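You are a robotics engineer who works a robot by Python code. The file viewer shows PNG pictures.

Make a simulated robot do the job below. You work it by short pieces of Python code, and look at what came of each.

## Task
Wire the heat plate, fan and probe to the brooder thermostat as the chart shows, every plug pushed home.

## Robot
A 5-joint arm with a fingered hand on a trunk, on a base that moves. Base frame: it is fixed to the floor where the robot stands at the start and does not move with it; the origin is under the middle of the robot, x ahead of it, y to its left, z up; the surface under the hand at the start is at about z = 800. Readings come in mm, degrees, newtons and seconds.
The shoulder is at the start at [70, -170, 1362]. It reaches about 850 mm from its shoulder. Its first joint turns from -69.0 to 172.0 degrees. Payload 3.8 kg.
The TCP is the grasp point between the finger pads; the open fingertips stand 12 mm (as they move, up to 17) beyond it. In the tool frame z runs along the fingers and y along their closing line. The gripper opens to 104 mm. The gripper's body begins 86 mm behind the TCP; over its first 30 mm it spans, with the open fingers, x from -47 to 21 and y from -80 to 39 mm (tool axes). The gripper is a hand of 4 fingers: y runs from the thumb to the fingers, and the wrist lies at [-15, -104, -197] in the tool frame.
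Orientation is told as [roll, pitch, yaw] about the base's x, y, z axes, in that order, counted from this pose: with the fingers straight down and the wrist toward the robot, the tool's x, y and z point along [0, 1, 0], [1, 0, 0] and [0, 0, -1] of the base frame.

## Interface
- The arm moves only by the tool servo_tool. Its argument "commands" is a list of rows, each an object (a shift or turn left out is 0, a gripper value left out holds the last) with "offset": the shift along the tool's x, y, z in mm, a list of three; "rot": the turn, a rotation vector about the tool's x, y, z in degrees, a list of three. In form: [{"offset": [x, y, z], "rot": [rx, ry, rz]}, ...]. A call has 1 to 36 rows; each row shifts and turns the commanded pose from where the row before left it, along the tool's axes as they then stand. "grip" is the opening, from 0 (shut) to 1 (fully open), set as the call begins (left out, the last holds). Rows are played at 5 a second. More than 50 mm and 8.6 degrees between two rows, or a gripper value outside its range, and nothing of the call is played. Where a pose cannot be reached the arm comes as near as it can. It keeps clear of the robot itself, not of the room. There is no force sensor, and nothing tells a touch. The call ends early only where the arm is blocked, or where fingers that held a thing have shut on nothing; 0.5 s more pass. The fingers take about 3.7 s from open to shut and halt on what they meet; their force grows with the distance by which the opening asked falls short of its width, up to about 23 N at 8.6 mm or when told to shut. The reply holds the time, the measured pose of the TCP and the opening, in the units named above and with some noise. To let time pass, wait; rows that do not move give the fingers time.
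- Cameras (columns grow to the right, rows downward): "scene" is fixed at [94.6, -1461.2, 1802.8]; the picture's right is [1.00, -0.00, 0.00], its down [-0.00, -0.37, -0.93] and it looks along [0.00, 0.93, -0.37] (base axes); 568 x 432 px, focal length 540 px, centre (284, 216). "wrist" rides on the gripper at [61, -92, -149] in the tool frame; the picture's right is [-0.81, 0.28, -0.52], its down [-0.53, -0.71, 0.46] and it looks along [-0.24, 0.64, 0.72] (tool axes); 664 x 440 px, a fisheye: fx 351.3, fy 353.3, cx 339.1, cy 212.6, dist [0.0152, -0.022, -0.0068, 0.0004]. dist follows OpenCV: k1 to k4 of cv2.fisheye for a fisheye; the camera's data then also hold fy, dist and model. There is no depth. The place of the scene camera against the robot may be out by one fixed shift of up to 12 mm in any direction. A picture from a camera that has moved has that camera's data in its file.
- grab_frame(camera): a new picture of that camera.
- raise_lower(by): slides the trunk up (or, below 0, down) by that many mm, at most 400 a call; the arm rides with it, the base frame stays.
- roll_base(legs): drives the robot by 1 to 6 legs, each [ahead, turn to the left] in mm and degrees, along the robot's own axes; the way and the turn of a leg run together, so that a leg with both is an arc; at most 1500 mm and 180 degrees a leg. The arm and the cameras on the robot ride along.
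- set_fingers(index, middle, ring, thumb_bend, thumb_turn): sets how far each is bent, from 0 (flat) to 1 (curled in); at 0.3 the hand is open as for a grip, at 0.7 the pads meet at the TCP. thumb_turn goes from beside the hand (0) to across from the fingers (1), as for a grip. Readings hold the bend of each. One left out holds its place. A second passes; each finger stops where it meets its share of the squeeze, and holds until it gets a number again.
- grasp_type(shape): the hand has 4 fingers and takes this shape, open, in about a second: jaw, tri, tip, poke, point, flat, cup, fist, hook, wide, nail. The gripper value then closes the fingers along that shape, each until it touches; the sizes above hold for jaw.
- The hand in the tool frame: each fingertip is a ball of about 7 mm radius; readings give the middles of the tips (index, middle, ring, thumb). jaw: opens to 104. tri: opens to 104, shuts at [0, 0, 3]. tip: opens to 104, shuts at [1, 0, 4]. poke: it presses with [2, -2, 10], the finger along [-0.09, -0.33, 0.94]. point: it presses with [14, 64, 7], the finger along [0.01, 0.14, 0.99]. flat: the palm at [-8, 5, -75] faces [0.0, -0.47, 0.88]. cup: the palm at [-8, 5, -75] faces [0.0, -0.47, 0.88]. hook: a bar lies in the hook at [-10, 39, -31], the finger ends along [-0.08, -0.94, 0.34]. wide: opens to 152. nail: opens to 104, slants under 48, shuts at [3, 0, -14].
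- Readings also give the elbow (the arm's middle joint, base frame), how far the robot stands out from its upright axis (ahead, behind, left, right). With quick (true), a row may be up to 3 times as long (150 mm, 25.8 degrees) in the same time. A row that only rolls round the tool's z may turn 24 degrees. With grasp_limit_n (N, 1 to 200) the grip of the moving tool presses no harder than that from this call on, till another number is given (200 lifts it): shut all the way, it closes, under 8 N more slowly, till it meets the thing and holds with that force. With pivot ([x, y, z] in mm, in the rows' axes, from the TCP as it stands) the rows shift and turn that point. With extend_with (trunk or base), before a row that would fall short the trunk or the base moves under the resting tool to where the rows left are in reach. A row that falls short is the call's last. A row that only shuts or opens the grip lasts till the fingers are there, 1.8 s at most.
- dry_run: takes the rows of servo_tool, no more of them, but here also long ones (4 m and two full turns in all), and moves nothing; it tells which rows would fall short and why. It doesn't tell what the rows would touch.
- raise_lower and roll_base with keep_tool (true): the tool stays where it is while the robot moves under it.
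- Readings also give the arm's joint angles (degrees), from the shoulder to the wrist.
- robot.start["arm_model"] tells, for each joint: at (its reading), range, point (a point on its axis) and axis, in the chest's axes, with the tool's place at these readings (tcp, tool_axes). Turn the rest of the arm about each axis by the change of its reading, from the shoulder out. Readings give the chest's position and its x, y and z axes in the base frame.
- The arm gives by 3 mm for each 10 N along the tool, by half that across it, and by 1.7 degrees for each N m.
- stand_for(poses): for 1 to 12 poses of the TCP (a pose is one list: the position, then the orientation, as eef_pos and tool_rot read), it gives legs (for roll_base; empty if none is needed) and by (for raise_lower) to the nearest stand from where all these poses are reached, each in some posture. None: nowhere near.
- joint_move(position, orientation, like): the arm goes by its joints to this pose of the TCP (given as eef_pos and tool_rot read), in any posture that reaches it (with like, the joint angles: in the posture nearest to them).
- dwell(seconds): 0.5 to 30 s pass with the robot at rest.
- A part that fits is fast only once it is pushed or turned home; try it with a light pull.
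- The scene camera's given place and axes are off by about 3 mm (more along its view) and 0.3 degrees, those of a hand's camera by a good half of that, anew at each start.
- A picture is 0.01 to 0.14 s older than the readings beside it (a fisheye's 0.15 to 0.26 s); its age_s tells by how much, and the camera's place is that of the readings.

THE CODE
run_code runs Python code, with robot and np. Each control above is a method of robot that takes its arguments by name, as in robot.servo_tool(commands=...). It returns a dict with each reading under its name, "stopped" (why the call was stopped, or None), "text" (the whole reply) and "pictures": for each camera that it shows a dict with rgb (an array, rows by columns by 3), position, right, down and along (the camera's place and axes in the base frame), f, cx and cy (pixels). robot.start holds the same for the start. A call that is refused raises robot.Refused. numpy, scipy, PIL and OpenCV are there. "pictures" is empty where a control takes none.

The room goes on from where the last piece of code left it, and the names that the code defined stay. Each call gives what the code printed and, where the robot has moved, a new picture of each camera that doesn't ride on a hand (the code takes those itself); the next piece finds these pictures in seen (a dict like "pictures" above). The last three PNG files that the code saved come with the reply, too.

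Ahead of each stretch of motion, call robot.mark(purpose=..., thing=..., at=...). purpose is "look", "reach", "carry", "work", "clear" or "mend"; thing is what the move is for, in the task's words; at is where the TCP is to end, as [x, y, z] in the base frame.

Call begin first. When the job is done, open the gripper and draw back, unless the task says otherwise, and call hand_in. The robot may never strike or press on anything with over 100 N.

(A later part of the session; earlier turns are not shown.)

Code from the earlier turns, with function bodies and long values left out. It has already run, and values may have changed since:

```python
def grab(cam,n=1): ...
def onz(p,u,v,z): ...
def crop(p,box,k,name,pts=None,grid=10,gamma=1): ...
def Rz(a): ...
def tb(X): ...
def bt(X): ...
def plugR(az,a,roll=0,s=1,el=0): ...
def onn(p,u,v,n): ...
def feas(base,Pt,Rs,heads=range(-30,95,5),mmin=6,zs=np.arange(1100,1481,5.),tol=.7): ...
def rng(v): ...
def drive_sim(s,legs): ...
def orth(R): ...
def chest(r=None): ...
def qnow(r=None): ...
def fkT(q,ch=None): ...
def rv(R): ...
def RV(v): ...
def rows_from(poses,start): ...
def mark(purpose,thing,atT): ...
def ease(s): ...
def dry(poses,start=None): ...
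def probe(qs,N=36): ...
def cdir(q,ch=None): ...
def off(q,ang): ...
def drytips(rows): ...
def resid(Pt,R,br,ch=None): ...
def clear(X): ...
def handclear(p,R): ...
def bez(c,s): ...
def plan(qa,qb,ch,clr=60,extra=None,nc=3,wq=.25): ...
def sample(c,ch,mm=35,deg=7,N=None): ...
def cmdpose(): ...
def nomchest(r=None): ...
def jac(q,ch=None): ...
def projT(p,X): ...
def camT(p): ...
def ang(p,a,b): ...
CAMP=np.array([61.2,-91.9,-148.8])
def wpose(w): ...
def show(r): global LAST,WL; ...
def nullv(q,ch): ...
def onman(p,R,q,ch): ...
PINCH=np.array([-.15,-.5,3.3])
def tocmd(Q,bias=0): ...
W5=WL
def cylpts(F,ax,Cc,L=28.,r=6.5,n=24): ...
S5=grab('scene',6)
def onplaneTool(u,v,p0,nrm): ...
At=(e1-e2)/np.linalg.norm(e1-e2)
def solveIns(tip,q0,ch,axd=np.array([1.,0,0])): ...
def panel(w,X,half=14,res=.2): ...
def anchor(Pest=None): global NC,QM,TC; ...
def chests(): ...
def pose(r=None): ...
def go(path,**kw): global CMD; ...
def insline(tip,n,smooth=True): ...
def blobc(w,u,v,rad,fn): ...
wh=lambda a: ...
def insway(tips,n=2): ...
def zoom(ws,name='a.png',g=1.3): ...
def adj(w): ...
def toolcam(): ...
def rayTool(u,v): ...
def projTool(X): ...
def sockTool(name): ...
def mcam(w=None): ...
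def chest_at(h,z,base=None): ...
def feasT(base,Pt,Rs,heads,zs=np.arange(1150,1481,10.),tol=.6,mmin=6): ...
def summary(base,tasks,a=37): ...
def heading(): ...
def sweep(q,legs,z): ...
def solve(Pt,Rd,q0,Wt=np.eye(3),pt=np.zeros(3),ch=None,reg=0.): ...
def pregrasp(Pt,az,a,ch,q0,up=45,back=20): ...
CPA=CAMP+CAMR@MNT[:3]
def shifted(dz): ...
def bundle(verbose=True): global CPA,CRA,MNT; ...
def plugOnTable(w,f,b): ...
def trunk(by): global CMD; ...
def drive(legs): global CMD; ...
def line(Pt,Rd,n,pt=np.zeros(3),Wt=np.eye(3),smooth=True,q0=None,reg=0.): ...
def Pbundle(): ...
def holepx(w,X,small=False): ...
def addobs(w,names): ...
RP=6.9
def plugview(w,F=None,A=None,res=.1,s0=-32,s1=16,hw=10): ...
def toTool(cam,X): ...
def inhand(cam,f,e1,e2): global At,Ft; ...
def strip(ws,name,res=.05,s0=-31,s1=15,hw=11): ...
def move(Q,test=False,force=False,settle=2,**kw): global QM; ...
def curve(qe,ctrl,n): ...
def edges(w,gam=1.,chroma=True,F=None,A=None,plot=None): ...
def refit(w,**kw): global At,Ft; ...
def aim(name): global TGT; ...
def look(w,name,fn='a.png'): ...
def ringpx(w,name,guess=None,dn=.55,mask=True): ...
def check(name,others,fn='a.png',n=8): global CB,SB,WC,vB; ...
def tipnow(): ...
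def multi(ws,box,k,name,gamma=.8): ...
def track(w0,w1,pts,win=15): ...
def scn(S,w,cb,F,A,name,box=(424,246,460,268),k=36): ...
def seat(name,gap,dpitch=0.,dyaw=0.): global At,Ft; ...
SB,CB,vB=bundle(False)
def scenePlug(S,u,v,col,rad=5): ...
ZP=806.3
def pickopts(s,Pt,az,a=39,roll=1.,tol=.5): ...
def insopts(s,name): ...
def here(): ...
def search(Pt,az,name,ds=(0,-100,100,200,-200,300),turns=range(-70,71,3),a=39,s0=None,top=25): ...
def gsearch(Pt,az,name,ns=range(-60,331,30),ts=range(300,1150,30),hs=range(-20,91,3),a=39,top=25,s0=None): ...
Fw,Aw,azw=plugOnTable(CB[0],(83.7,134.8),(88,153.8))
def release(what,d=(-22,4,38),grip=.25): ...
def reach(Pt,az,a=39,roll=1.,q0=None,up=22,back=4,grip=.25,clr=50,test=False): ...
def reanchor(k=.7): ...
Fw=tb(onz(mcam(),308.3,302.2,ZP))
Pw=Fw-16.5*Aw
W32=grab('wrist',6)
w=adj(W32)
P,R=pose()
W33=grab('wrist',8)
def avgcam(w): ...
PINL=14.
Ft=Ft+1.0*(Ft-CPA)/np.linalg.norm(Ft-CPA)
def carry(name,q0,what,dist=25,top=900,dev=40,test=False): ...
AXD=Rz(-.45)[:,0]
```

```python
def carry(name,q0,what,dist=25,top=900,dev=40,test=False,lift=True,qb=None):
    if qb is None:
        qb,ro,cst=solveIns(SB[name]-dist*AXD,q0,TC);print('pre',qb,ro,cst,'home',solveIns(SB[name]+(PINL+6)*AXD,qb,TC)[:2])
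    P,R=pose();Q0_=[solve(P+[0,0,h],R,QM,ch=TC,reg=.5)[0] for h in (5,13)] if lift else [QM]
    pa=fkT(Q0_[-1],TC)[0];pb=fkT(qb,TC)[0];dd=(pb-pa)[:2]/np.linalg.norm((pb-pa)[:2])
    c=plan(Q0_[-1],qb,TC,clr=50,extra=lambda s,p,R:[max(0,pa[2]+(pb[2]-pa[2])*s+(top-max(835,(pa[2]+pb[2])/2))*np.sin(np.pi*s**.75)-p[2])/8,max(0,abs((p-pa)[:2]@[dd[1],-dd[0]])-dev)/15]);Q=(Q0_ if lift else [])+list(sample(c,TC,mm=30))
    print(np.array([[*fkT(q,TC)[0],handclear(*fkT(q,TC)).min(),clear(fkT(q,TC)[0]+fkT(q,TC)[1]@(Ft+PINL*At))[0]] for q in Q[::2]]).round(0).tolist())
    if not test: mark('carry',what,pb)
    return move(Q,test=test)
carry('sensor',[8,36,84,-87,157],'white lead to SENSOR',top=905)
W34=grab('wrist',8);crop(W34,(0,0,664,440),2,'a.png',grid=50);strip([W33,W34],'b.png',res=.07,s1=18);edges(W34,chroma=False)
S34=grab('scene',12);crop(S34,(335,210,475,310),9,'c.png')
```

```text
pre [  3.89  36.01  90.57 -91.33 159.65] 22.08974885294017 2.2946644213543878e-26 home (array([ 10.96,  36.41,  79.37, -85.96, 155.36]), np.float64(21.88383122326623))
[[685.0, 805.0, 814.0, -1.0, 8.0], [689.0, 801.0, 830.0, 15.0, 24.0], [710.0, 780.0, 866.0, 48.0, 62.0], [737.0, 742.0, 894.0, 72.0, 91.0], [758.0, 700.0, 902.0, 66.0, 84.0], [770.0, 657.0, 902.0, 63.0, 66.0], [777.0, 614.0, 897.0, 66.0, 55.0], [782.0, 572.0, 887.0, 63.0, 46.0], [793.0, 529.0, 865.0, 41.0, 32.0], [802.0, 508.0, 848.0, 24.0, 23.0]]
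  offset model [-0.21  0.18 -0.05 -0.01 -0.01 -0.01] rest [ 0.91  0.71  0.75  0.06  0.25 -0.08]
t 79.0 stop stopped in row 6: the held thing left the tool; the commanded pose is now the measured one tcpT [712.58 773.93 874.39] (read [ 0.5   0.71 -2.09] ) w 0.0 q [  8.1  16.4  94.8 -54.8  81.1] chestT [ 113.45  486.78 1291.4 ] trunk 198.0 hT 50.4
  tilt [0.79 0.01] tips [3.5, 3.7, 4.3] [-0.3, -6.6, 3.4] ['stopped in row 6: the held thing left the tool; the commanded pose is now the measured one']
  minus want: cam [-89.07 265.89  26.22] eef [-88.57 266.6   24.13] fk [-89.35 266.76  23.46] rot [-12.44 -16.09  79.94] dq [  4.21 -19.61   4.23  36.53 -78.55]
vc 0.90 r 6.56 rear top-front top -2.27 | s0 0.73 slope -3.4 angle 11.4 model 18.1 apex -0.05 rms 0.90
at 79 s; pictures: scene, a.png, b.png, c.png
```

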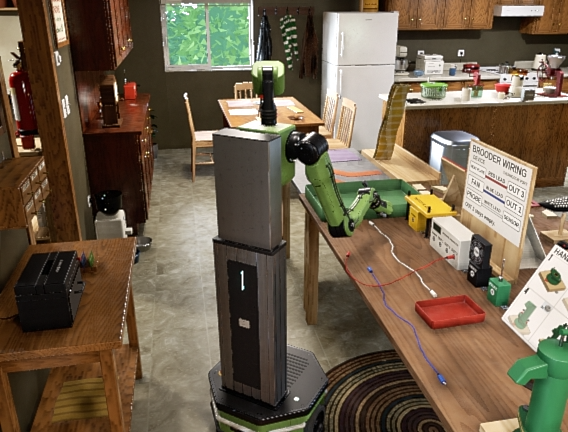

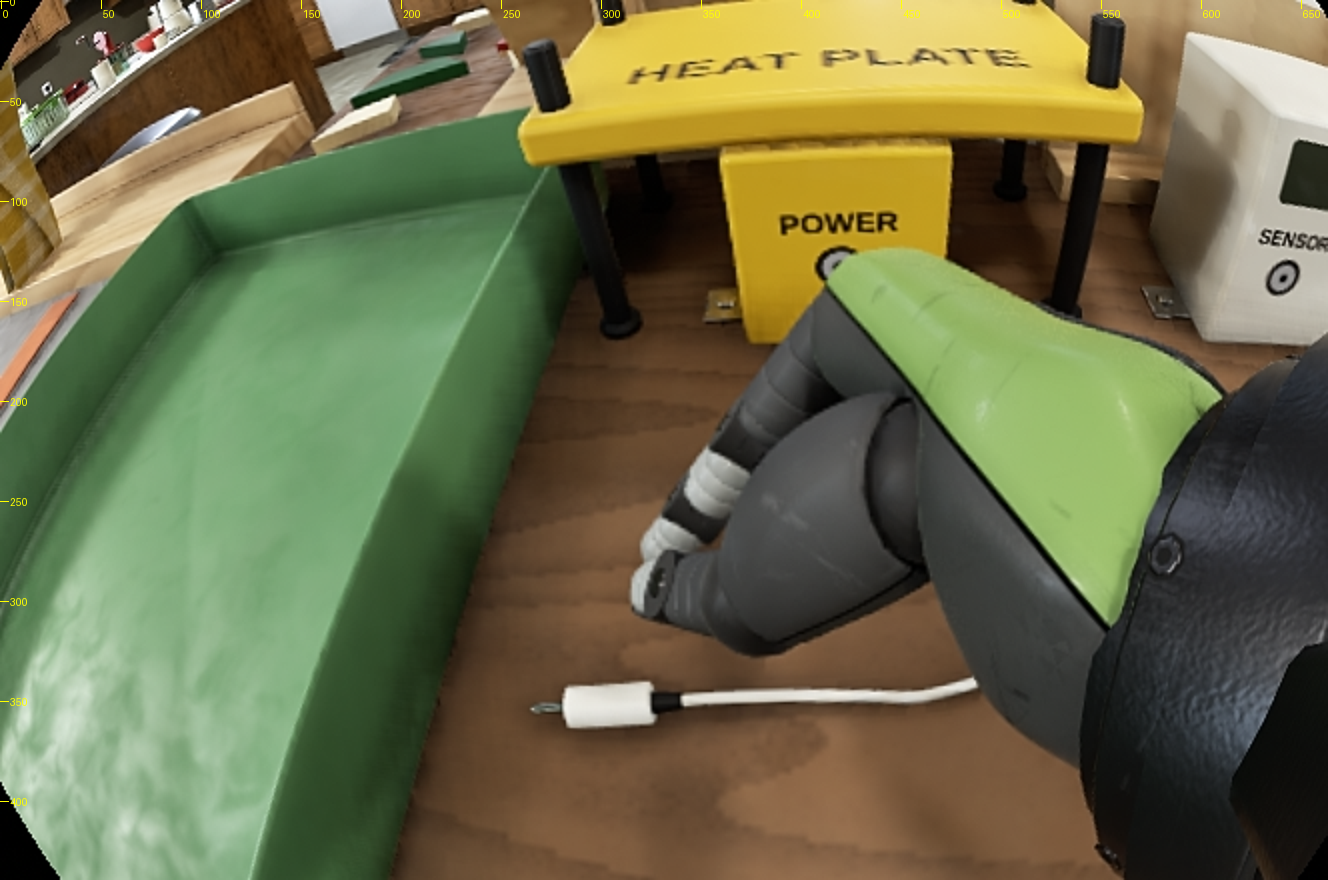

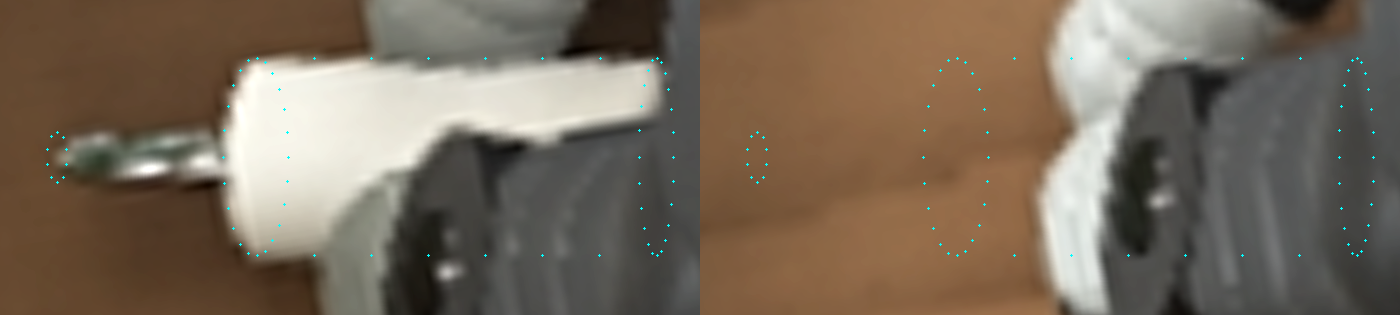

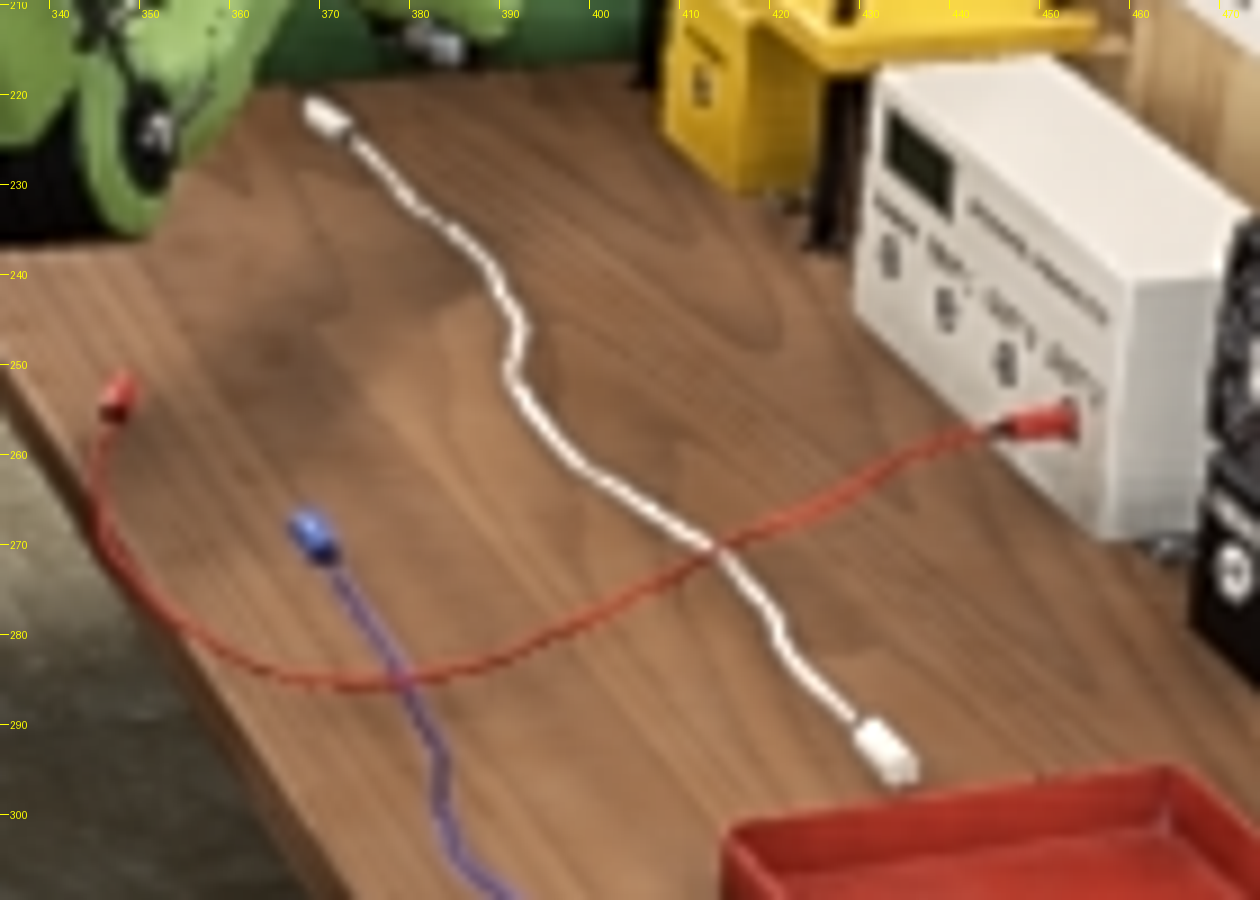

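```python
CMD=cmdpose();anchor()
Fw,Aw,azw=plugOnTable(mcam(W34),(283.2,353),(325.5,351.3));Pw=Fw-15.5*Aw
mark('mend','white plug that slipped out',Pw)
r=robot.grasp_type(shape='nail');show(r);print(r['text'])
CMD=cmdpose();anchor()
for a in (20,25,30):
    q,p,Rr,ep,er=solve(Pw,plugR(azw,a,0),np.array([9,10,83,-50,67.]),pt=np.array([2,0,-9.]),ch=TC);print(a,q,er)
PINCH=np.array([2,0,-9.])
move(line(Pw+[0,0,32],plugR(azw,27,0),6,pt=PINCH),grip=.25,settle=6)
print(LAST['fingertips'],LAST['bend'])
W35=grab('wrist',6);crop(W35,(255,185,415,365),6,'a.png',pts=np.vstack([projT(mcam(),cylpts(Fw,Aw,camT(W35)[0],r=RP)),projTool(np.array(LAST['fingertips']))]),gamma=.8)
S35=grab('scene',8);crop(S35,(345,185,400,235),18,'b.png',gamma=.7)
```

```text
plug mid [692.79 808.2  806.3 ] len 29.7 az 96.1
t 79.9 stop None tcpT [712.56 774.5  872.59] (read [ 0.48 -0.57  0.21] ) w 92.7 q [  8.   16.4  94.9 -54.8  81.1] chestT [ 113.26  487.33 1291.4 ] trunk 198.0 hT 50.4
t: 79.9
eef_pos: [546.0, 899.6, 872.8]
tool_rot: [42.6, 3.8, 1.9]
gripper_width: 92.7
shape: nail
bend: [0.34, 0.93, 0.95, 0.34, 0.98]
fingertips: [[0.9, 54.1, 4.0], [-8.7, -3.4, -47.5], [-24.6, -6.5, -55.8], [-0.3, -57.2, 1.6]]
joint angles: [8.0, 16.4, 0.0, 94.9, 0.0, -54.8, 81.1]
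elbow: [324.2, 512.8, 967.6]
trunk travel left (down, up): [-742.0, 198.0]
robot x, y, heading: [23.4, 517.3, 61.7]
stands out: [628.0, 275.0, 309.0, 355.0]
chest position: [14.7, 500.1, 1291.4]
chest axes: [[0.4725, 0.8813, 0.0136], [-0.8813, 0.4725, -0.0003], [-0.0067, -0.0119, 0.9999]]
20 [ 17.16   9.55  76.65 -55.43  49.95] [1.91 2.57 2.53]
25 [ 15.33   9.77  77.61 -51.52  53.14] [0.65 0.94 1.01]
30 [ 13.54   9.98  78.2  -47.11  56.49] [-0.32 -0.49 -0.58]
  end q [ 14.65  10.37  84.22 -56.19  54.69] pos err [ 0. -0.  0.] rot err [0.04 0.06 0.07]
  offset model [-0.7   0.66 -0.28 -0.02 -0.04 -0.04] rest [ 0.5  -0.25 -0.48  0.    0.08  0.03]
t 82.7 stop None tcpT [691.84 808.58 830.13] (read [-0.04  0.64  0.07] ) w 25.8 q [ 14.5  10.4  84.7 -56.5  54.7] chestT [ 113.16  487.35 1291.4 ] trunk 198.0 hT 50.41
  tilt [ 0.78 -0.02] tips [1.8, 19.6, -14.3] [1.9, -19.9, -14.6] []
  minus want: cam [-0.85 -0.42  0.76] eef [-0.89  0.22  0.83] fk [-0.64 -0.57  1.39] rot [-0.05 -0.06  0.05] dq [-0.15  0.03  0.48 -0.31  0.01]
[[1.8, 19.6, -14.3], [-8.7, -3.4, -47.5], [-24.5, -7.3, -55.1], [1.9, -19.9, -14.6]] [0.71, 0.93, 0.95, 0.5, 1.0]
at 83 s; pictures: scene, a.png, b.png
```

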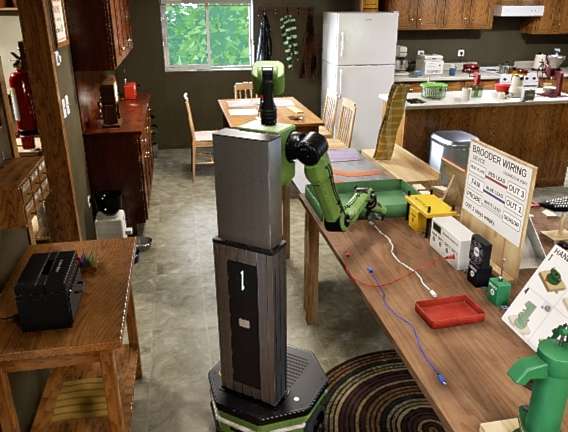

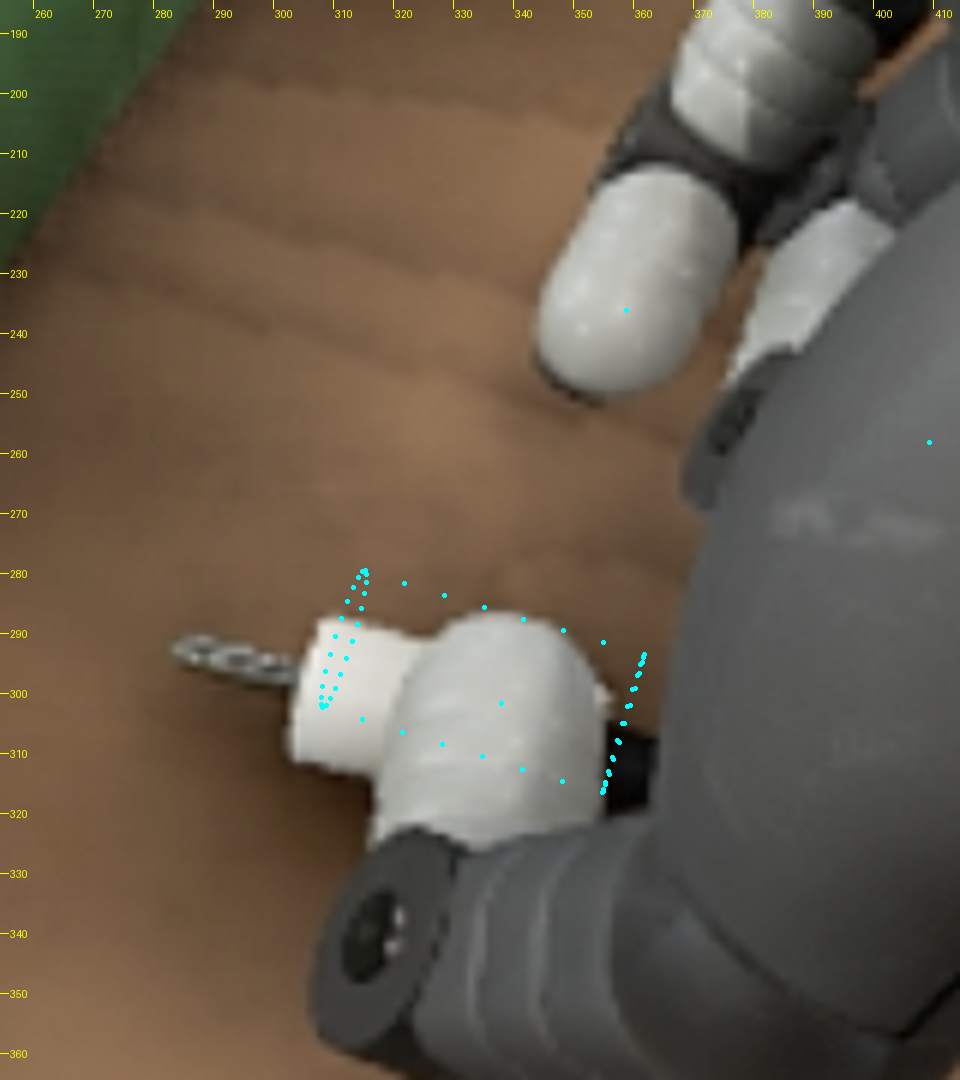

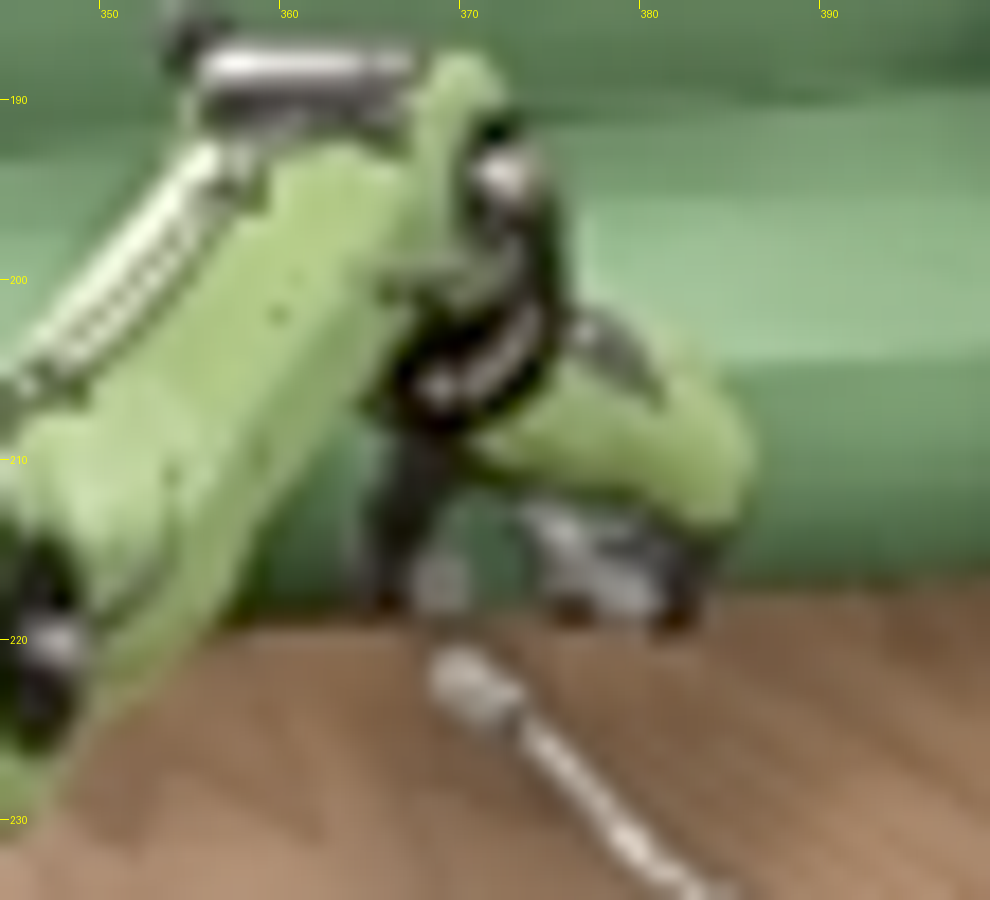

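```python
for x in (-1,-3,-5): print(onplaneTool(376,254.5,np.array([x,0,0.]),np.array([1.,0,0])),onplaneTool(368,264,np.array([x,0,0.]),np.array([1.,0,0])))
print('thumb IP',onplaneTool(317,340,np.array([13,0,0.]),np.array([1.,0,0])),'index end',onplaneTool(351,251,np.array([2,0,0.]),np.array([1.,0,0])))
w=mcam();Fw=tb(onz(w,306.3,299,ZP));a_=tb(onz(w,308,287,ZP))-tb(onz(w,356,299,ZP));Aw=a_/np.linalg.norm(a_);azw=np.degrees(np.arctan2(Aw[1],Aw[0]));print(Fw,azw)
P,R=pose();o=np.array([371,222.6])-projT(S35,Fw-14*Aw);print(o)
pts=np.vstack([LAST['fingertips'],[[-11,3,-27],[-13,28,-25],[-28,2,-35],[-32,28,-32]]])
S35=grab('scene',20);crop(S35,(358,205,392,230),36,'a.png',gamma=.6,pts=projT(S35,P+pts@R.T)+o)
P5,R5=wpose(W5);crop(S5,(388,310,428,350),26,'b.png',gamma=.6,pts=projT(S5,P5+pts[1:]@R5.T)+[.4,0])
```

```text
[ -1.     1.07 -32.1 ] [ -1.    -2.08 -27.05]
[ -3.     4.04 -28.43] [ -3.     0.8  -23.21]
[ -5.     7.02 -24.75] [ -5.     3.67 -19.37]
thumb IP [ 13.   -47.79 -32.  ] index end [  2.    11.42 -10.77]
[685.25 822.84 806.3 ] 99.30818963926569
[-0.18 -1.02]
at 83 s; pictures: a.png, b.png
```

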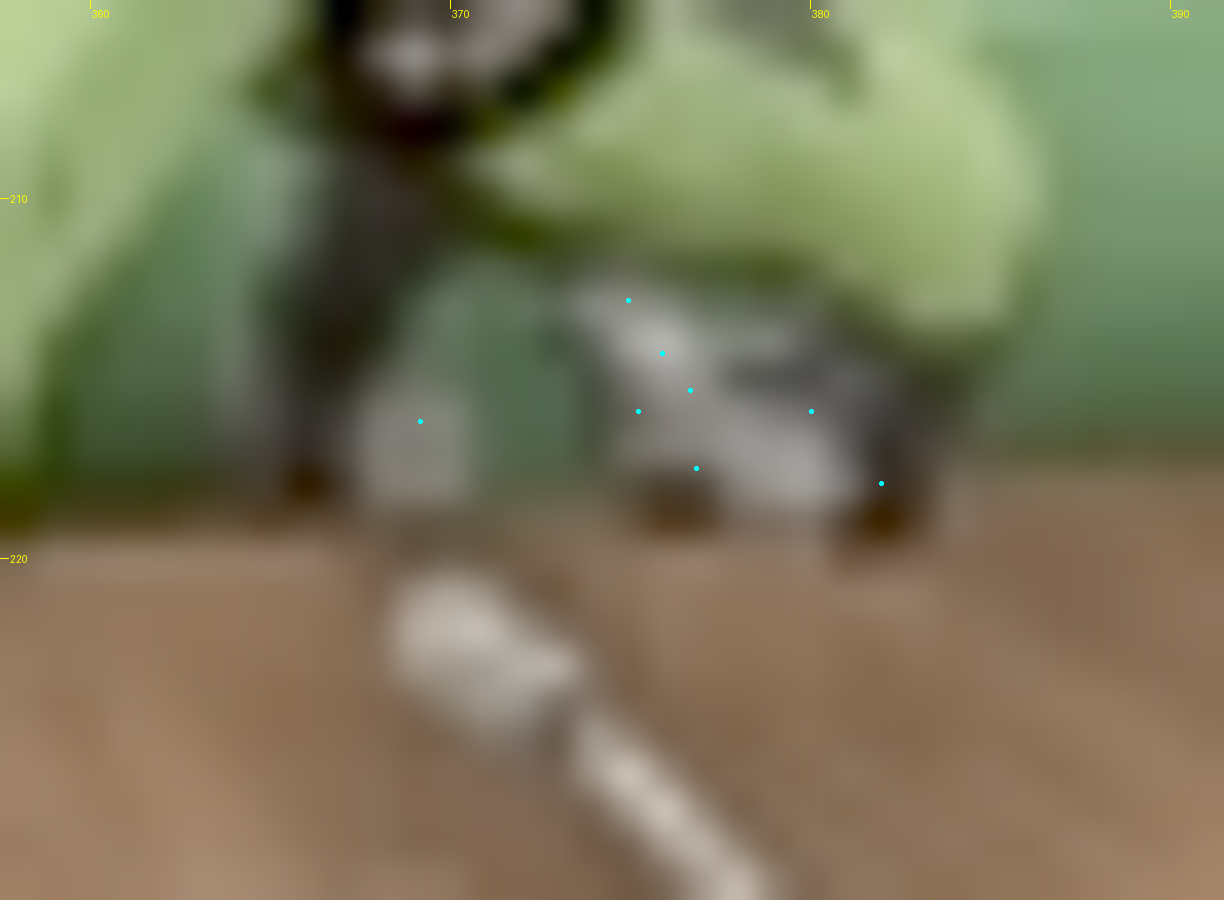

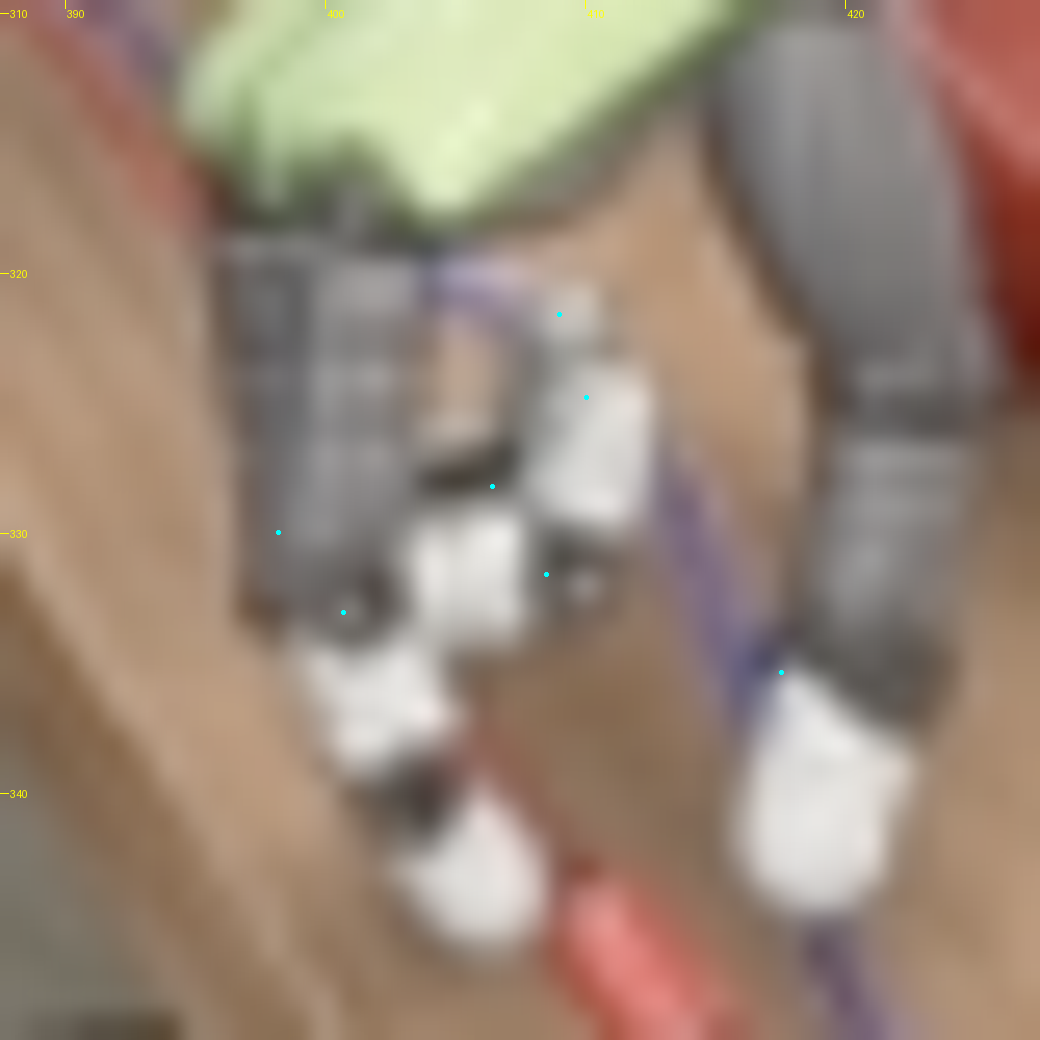

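```python
r=robot.grasp_type(shape='tip');show(r);PINCH=np.array([-.15,-.5,3.3])
c2=cmdpose();print(c2[0]-CMD[0])
Pw=Fw-16.5*Aw
Q=line(np.r_[Pw[:2],820.],plugR(azw,40,2.5),7,pt=PINCH,Wt=np.diag([.5,1,1]));print(np.array(Q)[-1])
for a in (34,37,40):
    q,p,Rr,ep,er=solve(np.r_[Pw[:2],809.],plugR(azw,a,2.5),Q[-1],pt=PINCH,ch=TC);print(a,q,er)
for dz in (-30,-60,-90):
    q,p,Rr,ep,er=solve(np.r_[Pw[:2],809.],plugR(azw,40,2.5),Q[-1],pt=PINCH,ch=shifted(dz));print(dz,q,er)
search(np.r_[Pw[:2],809.],azw,'sensor',ds=(0,-60,60,120),turns=np.arange(-15,30,1.),top=8)
```

```text
t 83.6 stop None tcpT [691.84 808.57 830.13] (read [-0.04  0.66  0.07] ) w 95.0 q [ 14.5  10.4  84.7 -56.5  54.7] chestT [ 113.16  487.35 1291.4 ] trunk 198.0 hT 50.4
[ 0.44 -0.07  0.34]
  end q [ 12.59  10.51  84.8  -53.36  57.93] pos err [-0.  0. -0.] rot err [-9.94 -3.56 -4.6 ]
[ 12.59  10.51  84.8  -53.36  57.93]
34 [ 11.59  10.46  82.91 -48.59  58.3 ] [-2.36 -3.83 -4.56]
37 [ 10.4   10.64  83.06 -45.43  60.66] [-2.58 -4.47 -5.63]
40 [  9.26  10.83  83.   -42.04  63.07] [-2.69 -5.   -6.69]
-30 [  9.15  11.43  89.09 -47.97  63.49] [-2.79 -5.28 -7.02]
-60 [  9.58  12.01  94.51 -53.81  63.79] [-2.94 -5.57 -7.39]
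-90 [ 10.55  12.54  99.35 -59.63  63.96] [-3.13 -5.87 -7.79]
0 28.0 [125. 499.  78.] pick [1290.   39.  -24.   50.   93.  -31.  120.   42.] ins None
0 27.0 [125. 499.  77.] pick [1310.   39.  -20.   46.   88.  -29.  114.   46.] ins None
60 20.0 [155. 551.  70.] pick [1295.   39.  -24.   44.   99.  -33.  109.   42.] ins None
60 21.0 [154. 551.  71.] pick [1290.   39.  -26.   46.  100.  -33.  112.   40.] ins None
0 26.0 [125. 499.  76.] pick [1350.   39.  -15.   39.   79.  -23.  105.   51.] ins None
120 14.0 [190. 600.  64.] pick [1290.   39.  -28.   41.  107.  -34.  103.   37.] ins None
0 25.0 [125. 499.  75.] pick [1385.   39.   -9.   34.   69.  -17.   99.   49.] ins None
60 19.0 [155. 551.  69.] pick [1355.   39.  -17.   34.   85.  -24.   98.   49.] ins None
at 84 s; pictures: scene
```

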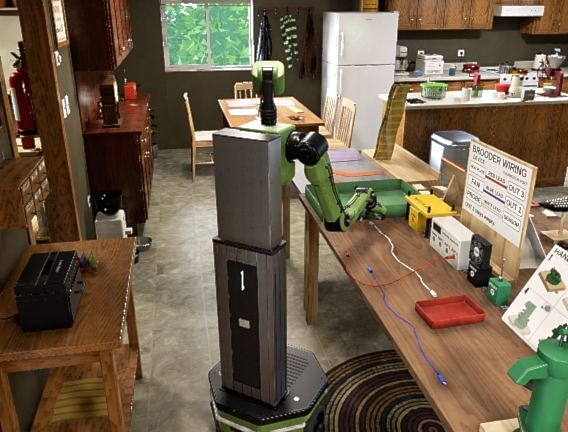

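```python
search(np.r_[Pw[:2],809.],azw-1,'sensor',ds=(-200,-150,-100,100,130,160,190,220,250,280),turns=np.arange(-50,30,1.),top=16)
```

```text
100 15.0 [178. 583.  65.] pick [1290.   39.  -25.   40.  105.  -35.  103.   39.] ins None
100 16.0 [177. 584.  66.] pick [1285.   39.  -27.   42.  106.  -36.  106.   38.] ins None
130 12.0 [197. 607.  62.] pick [1290.   39.  -27.   38.  108.  -36.   99.   36.] ins None
160 9.0 [217. 630.  59.] pick [1290.   39.  -29.   35.  111.  -35.   95.   33.] ins None
100 14.0 [179. 583.  64.] pick [1335.   39.  -20.   33.   95.  -29.   95.   46.] ins None
190 6.0 [238. 651.  56.] pick [1290.   39.  -31.   33.  114.  -35.   91.   30.] ins None
130 11.0 [198. 606.  61.] pick [1340.   39.  -22.   30.   97.  -28.   91.   44.] ins None
220 3.0 [261. 672.  53.] pick [1290.   39.  -33.   30.  116.  -35.   87.   28.] ins None
220 4.0 [259. 673.  54.] pick [1305.   39.  -33.   29.  113.  -32.   87.   31.] ins None
250 1.0 [283. 693.  51.] pick [1290.   39.  -36.   28.  119.  -33.   84.   25.] ins None
280 -1.0 [306. 713.  49.] pick [1290.   39.  -40.   26.  121.  -31.   81.   23.] ins None
190 7.0 [237. 652.  57.] pick [1360.   39.  -27.   26.   98.  -23.   85.   39.] ins None
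250 2.0 [281. 694.  52.] pick [1330.   39.  -35.   25.  110.  -26.   81.   31.] ins None
250 0.0 [285. 692.  50.] pick [1245.   39.  -37.   33.  128.  -41.   88.   16.] ins None
280 -2.0 [307. 712.  48.] pick [1275.   39.  -39.   27.  124.  -34.   81.   20.] ins None
280 0.0 [304. 715.  50.] pick [1330.   39.  -38.   23.  112.  -24.   78.   28.] ins None
at 84 s; pictures: none, as the robot has not moved
```

```python
Rg=plugR(89.5,40,2.5)
Q=line(np.r_[Pw[:2],824.],Rg,7,pt=PINCH)
Q+=[Q[-1]]*4
Q+=line(np.r_[Pw[:2]+[3,0],811.],Rg,3,pt=PINCH,q0=Q[-1])
Q+=line(np.r_[Pw[:2]+[18,1],811.],Rg,4,pt=PINCH,q0=Q[-1])
print(np.array([handclear(*fkT(q,TC))[[0,2]] for q in Q]).round(0).tolist())
move(Q,grip=.27)
W36=grab('wrist',6);crop(W36,(270,225,385,335),9,'a.png',grid=5)
```

```text
end q [  9.27  11.13  86.09 -46.44  69.45] pos err [-0.  0. -0.] rot err [-0.49 -0.9  -1.17]
  end q [  9.67  11.04  82.92 -43.66  69.34] pos err [-0.  0. -0.] rot err [-0.49 -0.89 -1.16]
  end q [ 11.56  11.77  80.09 -42.68  69.49] pos err [-0.  0. -0.] rot err [-0.74 -1.36 -1.76]
[[14.0, 23.0], [14.0, 21.0], [14.0, 19.0], [13.0, 17.0], [13.0, 15.0], [13.0, 13.0], [12.0, 11.0], [12.0, 11.0], [12.0, 11.0], [12.0, 11.0], [12.0, 11.0], [8.0, 7.0], [3.0, 2.0], [-1.0, -2.0], [-1.0, -2.0], [-1.0, -2.0], [-1.0, -1.0], [-1.0, -1.0]]
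  offset model [-0.81  0.83 -0.2  -0.03 -0.04 -0.05] rest [ 0.39 -0.19 -0.38  0.    0.06  0.02]
t 90.6 stop None tcpT [704.42 806.26 814.54] (read [ 1.07  1.02 -1.14] ) w 28.4 q [ 11.5  11.7  80.2 -42.5  69.4] chestT [ 113.16  487.35 1291.4 ] trunk 198.0 hT 50.4
  tilt [ 0.78 -0.02] tips [-0.5, 20.2, 4.3] [0.4, -22.4, 3.3] []
  minus want: cam [-1.97  0.7   0.9 ] eef [-0.91  1.72 -0.24] fk [-0.54  0.78  0.69] rot [ 0.18 -0.18  0.04] dq [-0.06 -0.07  0.11  0.18 -0.09]
at 91 s; pictures: scene, a.png
```

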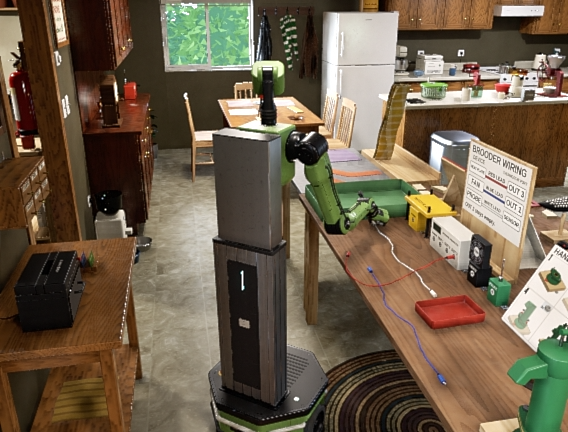

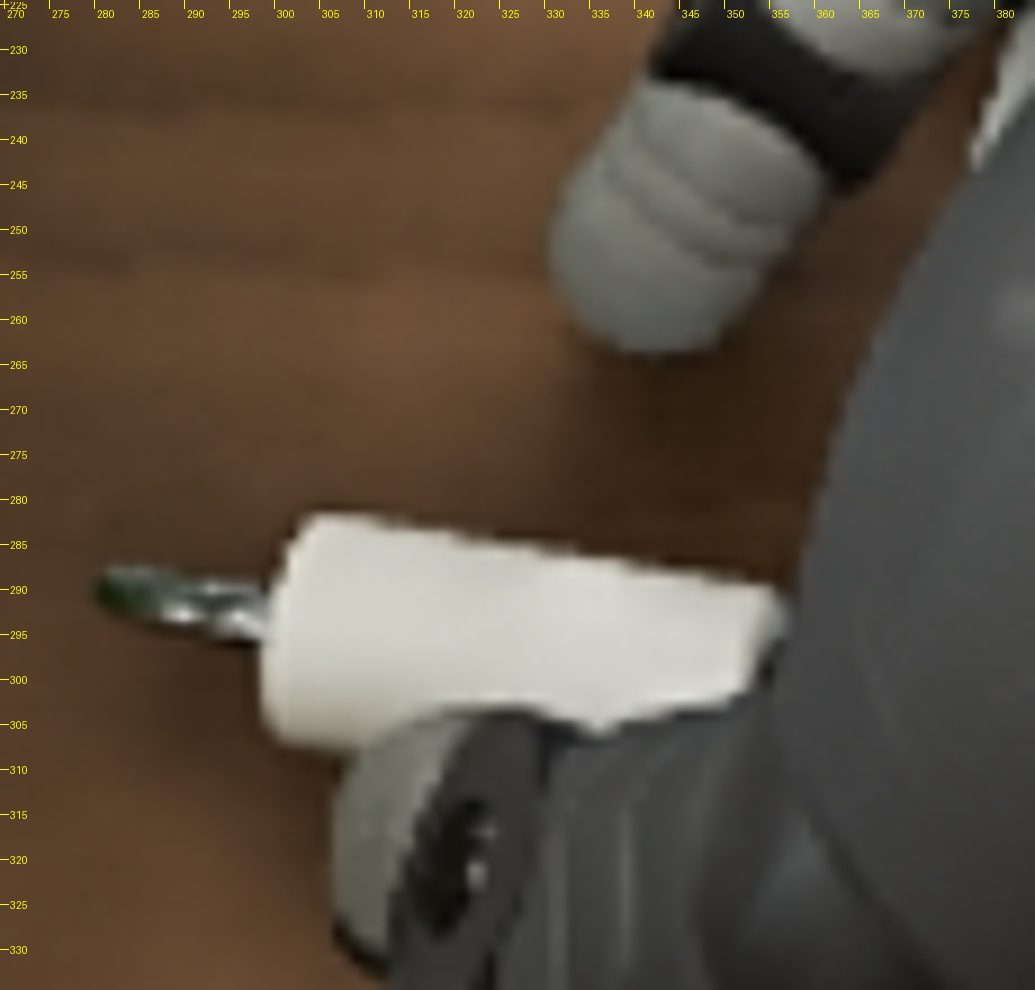

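```python
import inspect
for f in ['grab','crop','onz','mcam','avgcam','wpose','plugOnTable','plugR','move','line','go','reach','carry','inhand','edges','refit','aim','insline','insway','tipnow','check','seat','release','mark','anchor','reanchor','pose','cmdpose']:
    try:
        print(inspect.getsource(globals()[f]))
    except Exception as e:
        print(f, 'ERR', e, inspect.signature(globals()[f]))
```

```text
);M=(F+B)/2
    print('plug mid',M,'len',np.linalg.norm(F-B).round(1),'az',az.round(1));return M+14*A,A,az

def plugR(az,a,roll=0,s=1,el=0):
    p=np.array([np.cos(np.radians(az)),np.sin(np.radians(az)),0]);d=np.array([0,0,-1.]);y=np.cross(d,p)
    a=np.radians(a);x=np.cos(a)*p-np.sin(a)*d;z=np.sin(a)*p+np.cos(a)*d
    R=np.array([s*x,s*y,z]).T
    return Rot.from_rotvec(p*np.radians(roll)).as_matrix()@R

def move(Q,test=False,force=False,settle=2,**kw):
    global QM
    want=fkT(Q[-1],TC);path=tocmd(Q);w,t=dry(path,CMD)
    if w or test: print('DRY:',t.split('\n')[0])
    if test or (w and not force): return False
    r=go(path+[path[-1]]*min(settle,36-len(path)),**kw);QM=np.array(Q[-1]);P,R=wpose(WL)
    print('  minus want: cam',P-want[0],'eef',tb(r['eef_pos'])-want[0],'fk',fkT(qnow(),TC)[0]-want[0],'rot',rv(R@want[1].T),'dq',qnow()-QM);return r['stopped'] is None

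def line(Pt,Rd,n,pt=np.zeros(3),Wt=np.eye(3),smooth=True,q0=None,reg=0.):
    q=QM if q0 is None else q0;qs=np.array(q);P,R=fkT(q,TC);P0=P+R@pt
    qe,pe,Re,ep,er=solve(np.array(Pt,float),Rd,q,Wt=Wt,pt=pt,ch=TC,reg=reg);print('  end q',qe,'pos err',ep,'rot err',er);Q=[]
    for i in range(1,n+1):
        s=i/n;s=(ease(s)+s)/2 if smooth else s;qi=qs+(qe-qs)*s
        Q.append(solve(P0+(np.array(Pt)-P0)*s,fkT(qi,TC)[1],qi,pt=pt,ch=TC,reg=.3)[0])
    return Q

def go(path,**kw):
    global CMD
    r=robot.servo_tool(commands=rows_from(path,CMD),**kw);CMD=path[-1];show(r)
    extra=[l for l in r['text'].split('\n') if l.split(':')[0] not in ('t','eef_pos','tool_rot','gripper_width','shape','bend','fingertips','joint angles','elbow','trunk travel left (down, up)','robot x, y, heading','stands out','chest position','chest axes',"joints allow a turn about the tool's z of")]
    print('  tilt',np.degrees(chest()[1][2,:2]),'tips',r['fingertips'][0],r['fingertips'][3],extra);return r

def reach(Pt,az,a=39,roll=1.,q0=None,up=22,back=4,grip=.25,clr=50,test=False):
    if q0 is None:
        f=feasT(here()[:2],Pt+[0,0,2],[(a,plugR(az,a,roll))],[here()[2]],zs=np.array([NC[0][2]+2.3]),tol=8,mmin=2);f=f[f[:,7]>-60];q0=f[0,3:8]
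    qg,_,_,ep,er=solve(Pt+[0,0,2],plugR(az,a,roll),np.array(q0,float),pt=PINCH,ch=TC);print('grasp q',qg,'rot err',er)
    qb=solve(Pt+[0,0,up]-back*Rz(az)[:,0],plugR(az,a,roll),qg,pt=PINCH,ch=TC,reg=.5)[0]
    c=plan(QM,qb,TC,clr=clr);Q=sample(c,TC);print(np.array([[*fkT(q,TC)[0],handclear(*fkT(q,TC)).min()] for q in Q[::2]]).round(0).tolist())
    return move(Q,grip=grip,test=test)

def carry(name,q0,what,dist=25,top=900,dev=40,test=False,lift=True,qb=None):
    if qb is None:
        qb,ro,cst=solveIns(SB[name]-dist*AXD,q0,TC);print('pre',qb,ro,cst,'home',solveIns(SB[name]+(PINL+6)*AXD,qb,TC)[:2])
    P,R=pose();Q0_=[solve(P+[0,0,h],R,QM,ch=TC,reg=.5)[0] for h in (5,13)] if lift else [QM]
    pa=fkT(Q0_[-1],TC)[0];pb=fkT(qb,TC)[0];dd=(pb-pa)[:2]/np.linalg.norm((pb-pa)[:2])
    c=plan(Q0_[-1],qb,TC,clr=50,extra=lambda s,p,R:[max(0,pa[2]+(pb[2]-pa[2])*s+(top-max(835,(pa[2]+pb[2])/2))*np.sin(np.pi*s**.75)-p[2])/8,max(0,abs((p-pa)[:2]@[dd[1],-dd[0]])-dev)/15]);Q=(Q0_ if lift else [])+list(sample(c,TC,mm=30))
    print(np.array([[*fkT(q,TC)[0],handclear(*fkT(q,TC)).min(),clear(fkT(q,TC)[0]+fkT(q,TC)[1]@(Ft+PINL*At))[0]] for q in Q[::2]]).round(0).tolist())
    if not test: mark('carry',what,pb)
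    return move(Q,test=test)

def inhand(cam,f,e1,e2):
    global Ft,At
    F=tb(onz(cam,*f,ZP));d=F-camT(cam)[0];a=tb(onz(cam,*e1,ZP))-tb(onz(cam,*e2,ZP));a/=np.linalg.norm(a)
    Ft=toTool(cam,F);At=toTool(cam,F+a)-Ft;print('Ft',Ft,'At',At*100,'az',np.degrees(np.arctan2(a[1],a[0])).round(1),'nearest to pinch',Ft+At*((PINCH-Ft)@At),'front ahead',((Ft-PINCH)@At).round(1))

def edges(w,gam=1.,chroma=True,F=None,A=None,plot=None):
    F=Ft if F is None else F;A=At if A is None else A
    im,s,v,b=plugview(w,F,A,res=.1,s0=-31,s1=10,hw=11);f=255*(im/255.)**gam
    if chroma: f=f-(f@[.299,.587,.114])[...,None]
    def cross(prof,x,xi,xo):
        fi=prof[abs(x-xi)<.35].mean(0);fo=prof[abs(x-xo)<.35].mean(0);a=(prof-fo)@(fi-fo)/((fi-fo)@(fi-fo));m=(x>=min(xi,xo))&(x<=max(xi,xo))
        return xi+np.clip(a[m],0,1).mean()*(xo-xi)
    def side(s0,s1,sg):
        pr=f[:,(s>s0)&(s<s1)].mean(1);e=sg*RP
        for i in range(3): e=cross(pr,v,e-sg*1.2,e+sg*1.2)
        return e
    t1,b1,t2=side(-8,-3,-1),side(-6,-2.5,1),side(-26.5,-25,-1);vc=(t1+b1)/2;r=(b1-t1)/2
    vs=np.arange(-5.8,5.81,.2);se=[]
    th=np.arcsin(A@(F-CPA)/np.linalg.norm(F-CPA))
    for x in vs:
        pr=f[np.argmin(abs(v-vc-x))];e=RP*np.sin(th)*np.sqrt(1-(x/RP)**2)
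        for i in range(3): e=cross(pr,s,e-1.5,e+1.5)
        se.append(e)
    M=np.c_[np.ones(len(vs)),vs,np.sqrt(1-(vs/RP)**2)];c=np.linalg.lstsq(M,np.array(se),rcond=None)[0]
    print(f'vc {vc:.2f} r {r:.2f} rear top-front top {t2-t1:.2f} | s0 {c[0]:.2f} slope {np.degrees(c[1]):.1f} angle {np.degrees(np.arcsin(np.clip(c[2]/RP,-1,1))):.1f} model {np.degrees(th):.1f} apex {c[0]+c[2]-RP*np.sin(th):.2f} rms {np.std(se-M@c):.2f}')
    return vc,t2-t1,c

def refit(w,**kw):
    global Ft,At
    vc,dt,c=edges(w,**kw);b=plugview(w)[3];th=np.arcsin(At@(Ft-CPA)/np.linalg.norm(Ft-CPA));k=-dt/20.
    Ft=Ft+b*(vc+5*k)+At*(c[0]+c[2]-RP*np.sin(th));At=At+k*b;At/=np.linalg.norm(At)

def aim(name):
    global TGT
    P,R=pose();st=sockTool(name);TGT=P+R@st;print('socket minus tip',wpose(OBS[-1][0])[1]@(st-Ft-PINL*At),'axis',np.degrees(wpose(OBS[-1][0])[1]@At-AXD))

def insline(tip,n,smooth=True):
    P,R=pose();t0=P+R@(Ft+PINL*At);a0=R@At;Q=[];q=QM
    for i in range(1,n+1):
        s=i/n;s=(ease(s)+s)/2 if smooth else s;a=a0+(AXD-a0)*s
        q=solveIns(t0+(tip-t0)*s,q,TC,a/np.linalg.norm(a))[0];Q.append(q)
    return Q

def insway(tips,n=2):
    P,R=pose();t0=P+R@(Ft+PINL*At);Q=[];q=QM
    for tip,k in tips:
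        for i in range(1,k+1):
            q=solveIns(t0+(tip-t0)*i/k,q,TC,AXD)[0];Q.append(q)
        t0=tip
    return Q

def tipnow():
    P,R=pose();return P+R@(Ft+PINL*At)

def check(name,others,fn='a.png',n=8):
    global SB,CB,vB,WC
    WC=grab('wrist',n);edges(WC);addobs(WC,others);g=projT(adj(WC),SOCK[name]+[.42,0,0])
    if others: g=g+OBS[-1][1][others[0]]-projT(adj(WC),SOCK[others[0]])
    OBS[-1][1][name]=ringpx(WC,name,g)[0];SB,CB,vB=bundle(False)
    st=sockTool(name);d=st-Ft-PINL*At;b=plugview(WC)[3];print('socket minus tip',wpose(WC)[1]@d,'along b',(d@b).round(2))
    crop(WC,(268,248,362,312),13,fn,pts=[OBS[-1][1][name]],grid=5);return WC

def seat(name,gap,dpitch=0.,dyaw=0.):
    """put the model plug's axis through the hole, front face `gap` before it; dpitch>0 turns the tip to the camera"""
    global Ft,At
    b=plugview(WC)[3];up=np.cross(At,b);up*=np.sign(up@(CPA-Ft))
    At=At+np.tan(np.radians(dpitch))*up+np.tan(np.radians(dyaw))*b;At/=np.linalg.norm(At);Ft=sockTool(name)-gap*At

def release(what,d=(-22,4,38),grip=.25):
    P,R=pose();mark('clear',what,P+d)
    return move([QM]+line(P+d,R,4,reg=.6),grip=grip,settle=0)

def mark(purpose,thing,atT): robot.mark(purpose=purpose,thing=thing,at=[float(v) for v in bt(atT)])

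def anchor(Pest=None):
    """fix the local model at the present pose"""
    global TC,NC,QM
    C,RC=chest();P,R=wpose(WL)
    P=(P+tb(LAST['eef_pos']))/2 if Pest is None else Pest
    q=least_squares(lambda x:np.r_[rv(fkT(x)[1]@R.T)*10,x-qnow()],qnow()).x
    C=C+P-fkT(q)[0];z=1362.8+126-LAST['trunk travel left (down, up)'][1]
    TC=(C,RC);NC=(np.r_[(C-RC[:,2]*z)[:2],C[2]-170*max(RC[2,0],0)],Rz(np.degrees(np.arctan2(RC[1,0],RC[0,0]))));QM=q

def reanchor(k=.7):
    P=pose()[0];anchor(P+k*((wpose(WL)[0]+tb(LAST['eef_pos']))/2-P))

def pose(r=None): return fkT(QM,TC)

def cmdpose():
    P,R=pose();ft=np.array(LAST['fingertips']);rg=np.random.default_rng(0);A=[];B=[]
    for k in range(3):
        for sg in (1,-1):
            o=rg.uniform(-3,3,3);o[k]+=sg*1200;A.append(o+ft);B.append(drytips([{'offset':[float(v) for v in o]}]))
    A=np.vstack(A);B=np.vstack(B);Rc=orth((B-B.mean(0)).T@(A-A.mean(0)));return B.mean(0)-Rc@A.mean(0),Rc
at 91 s; pictures: none, as the robot has not moved
```

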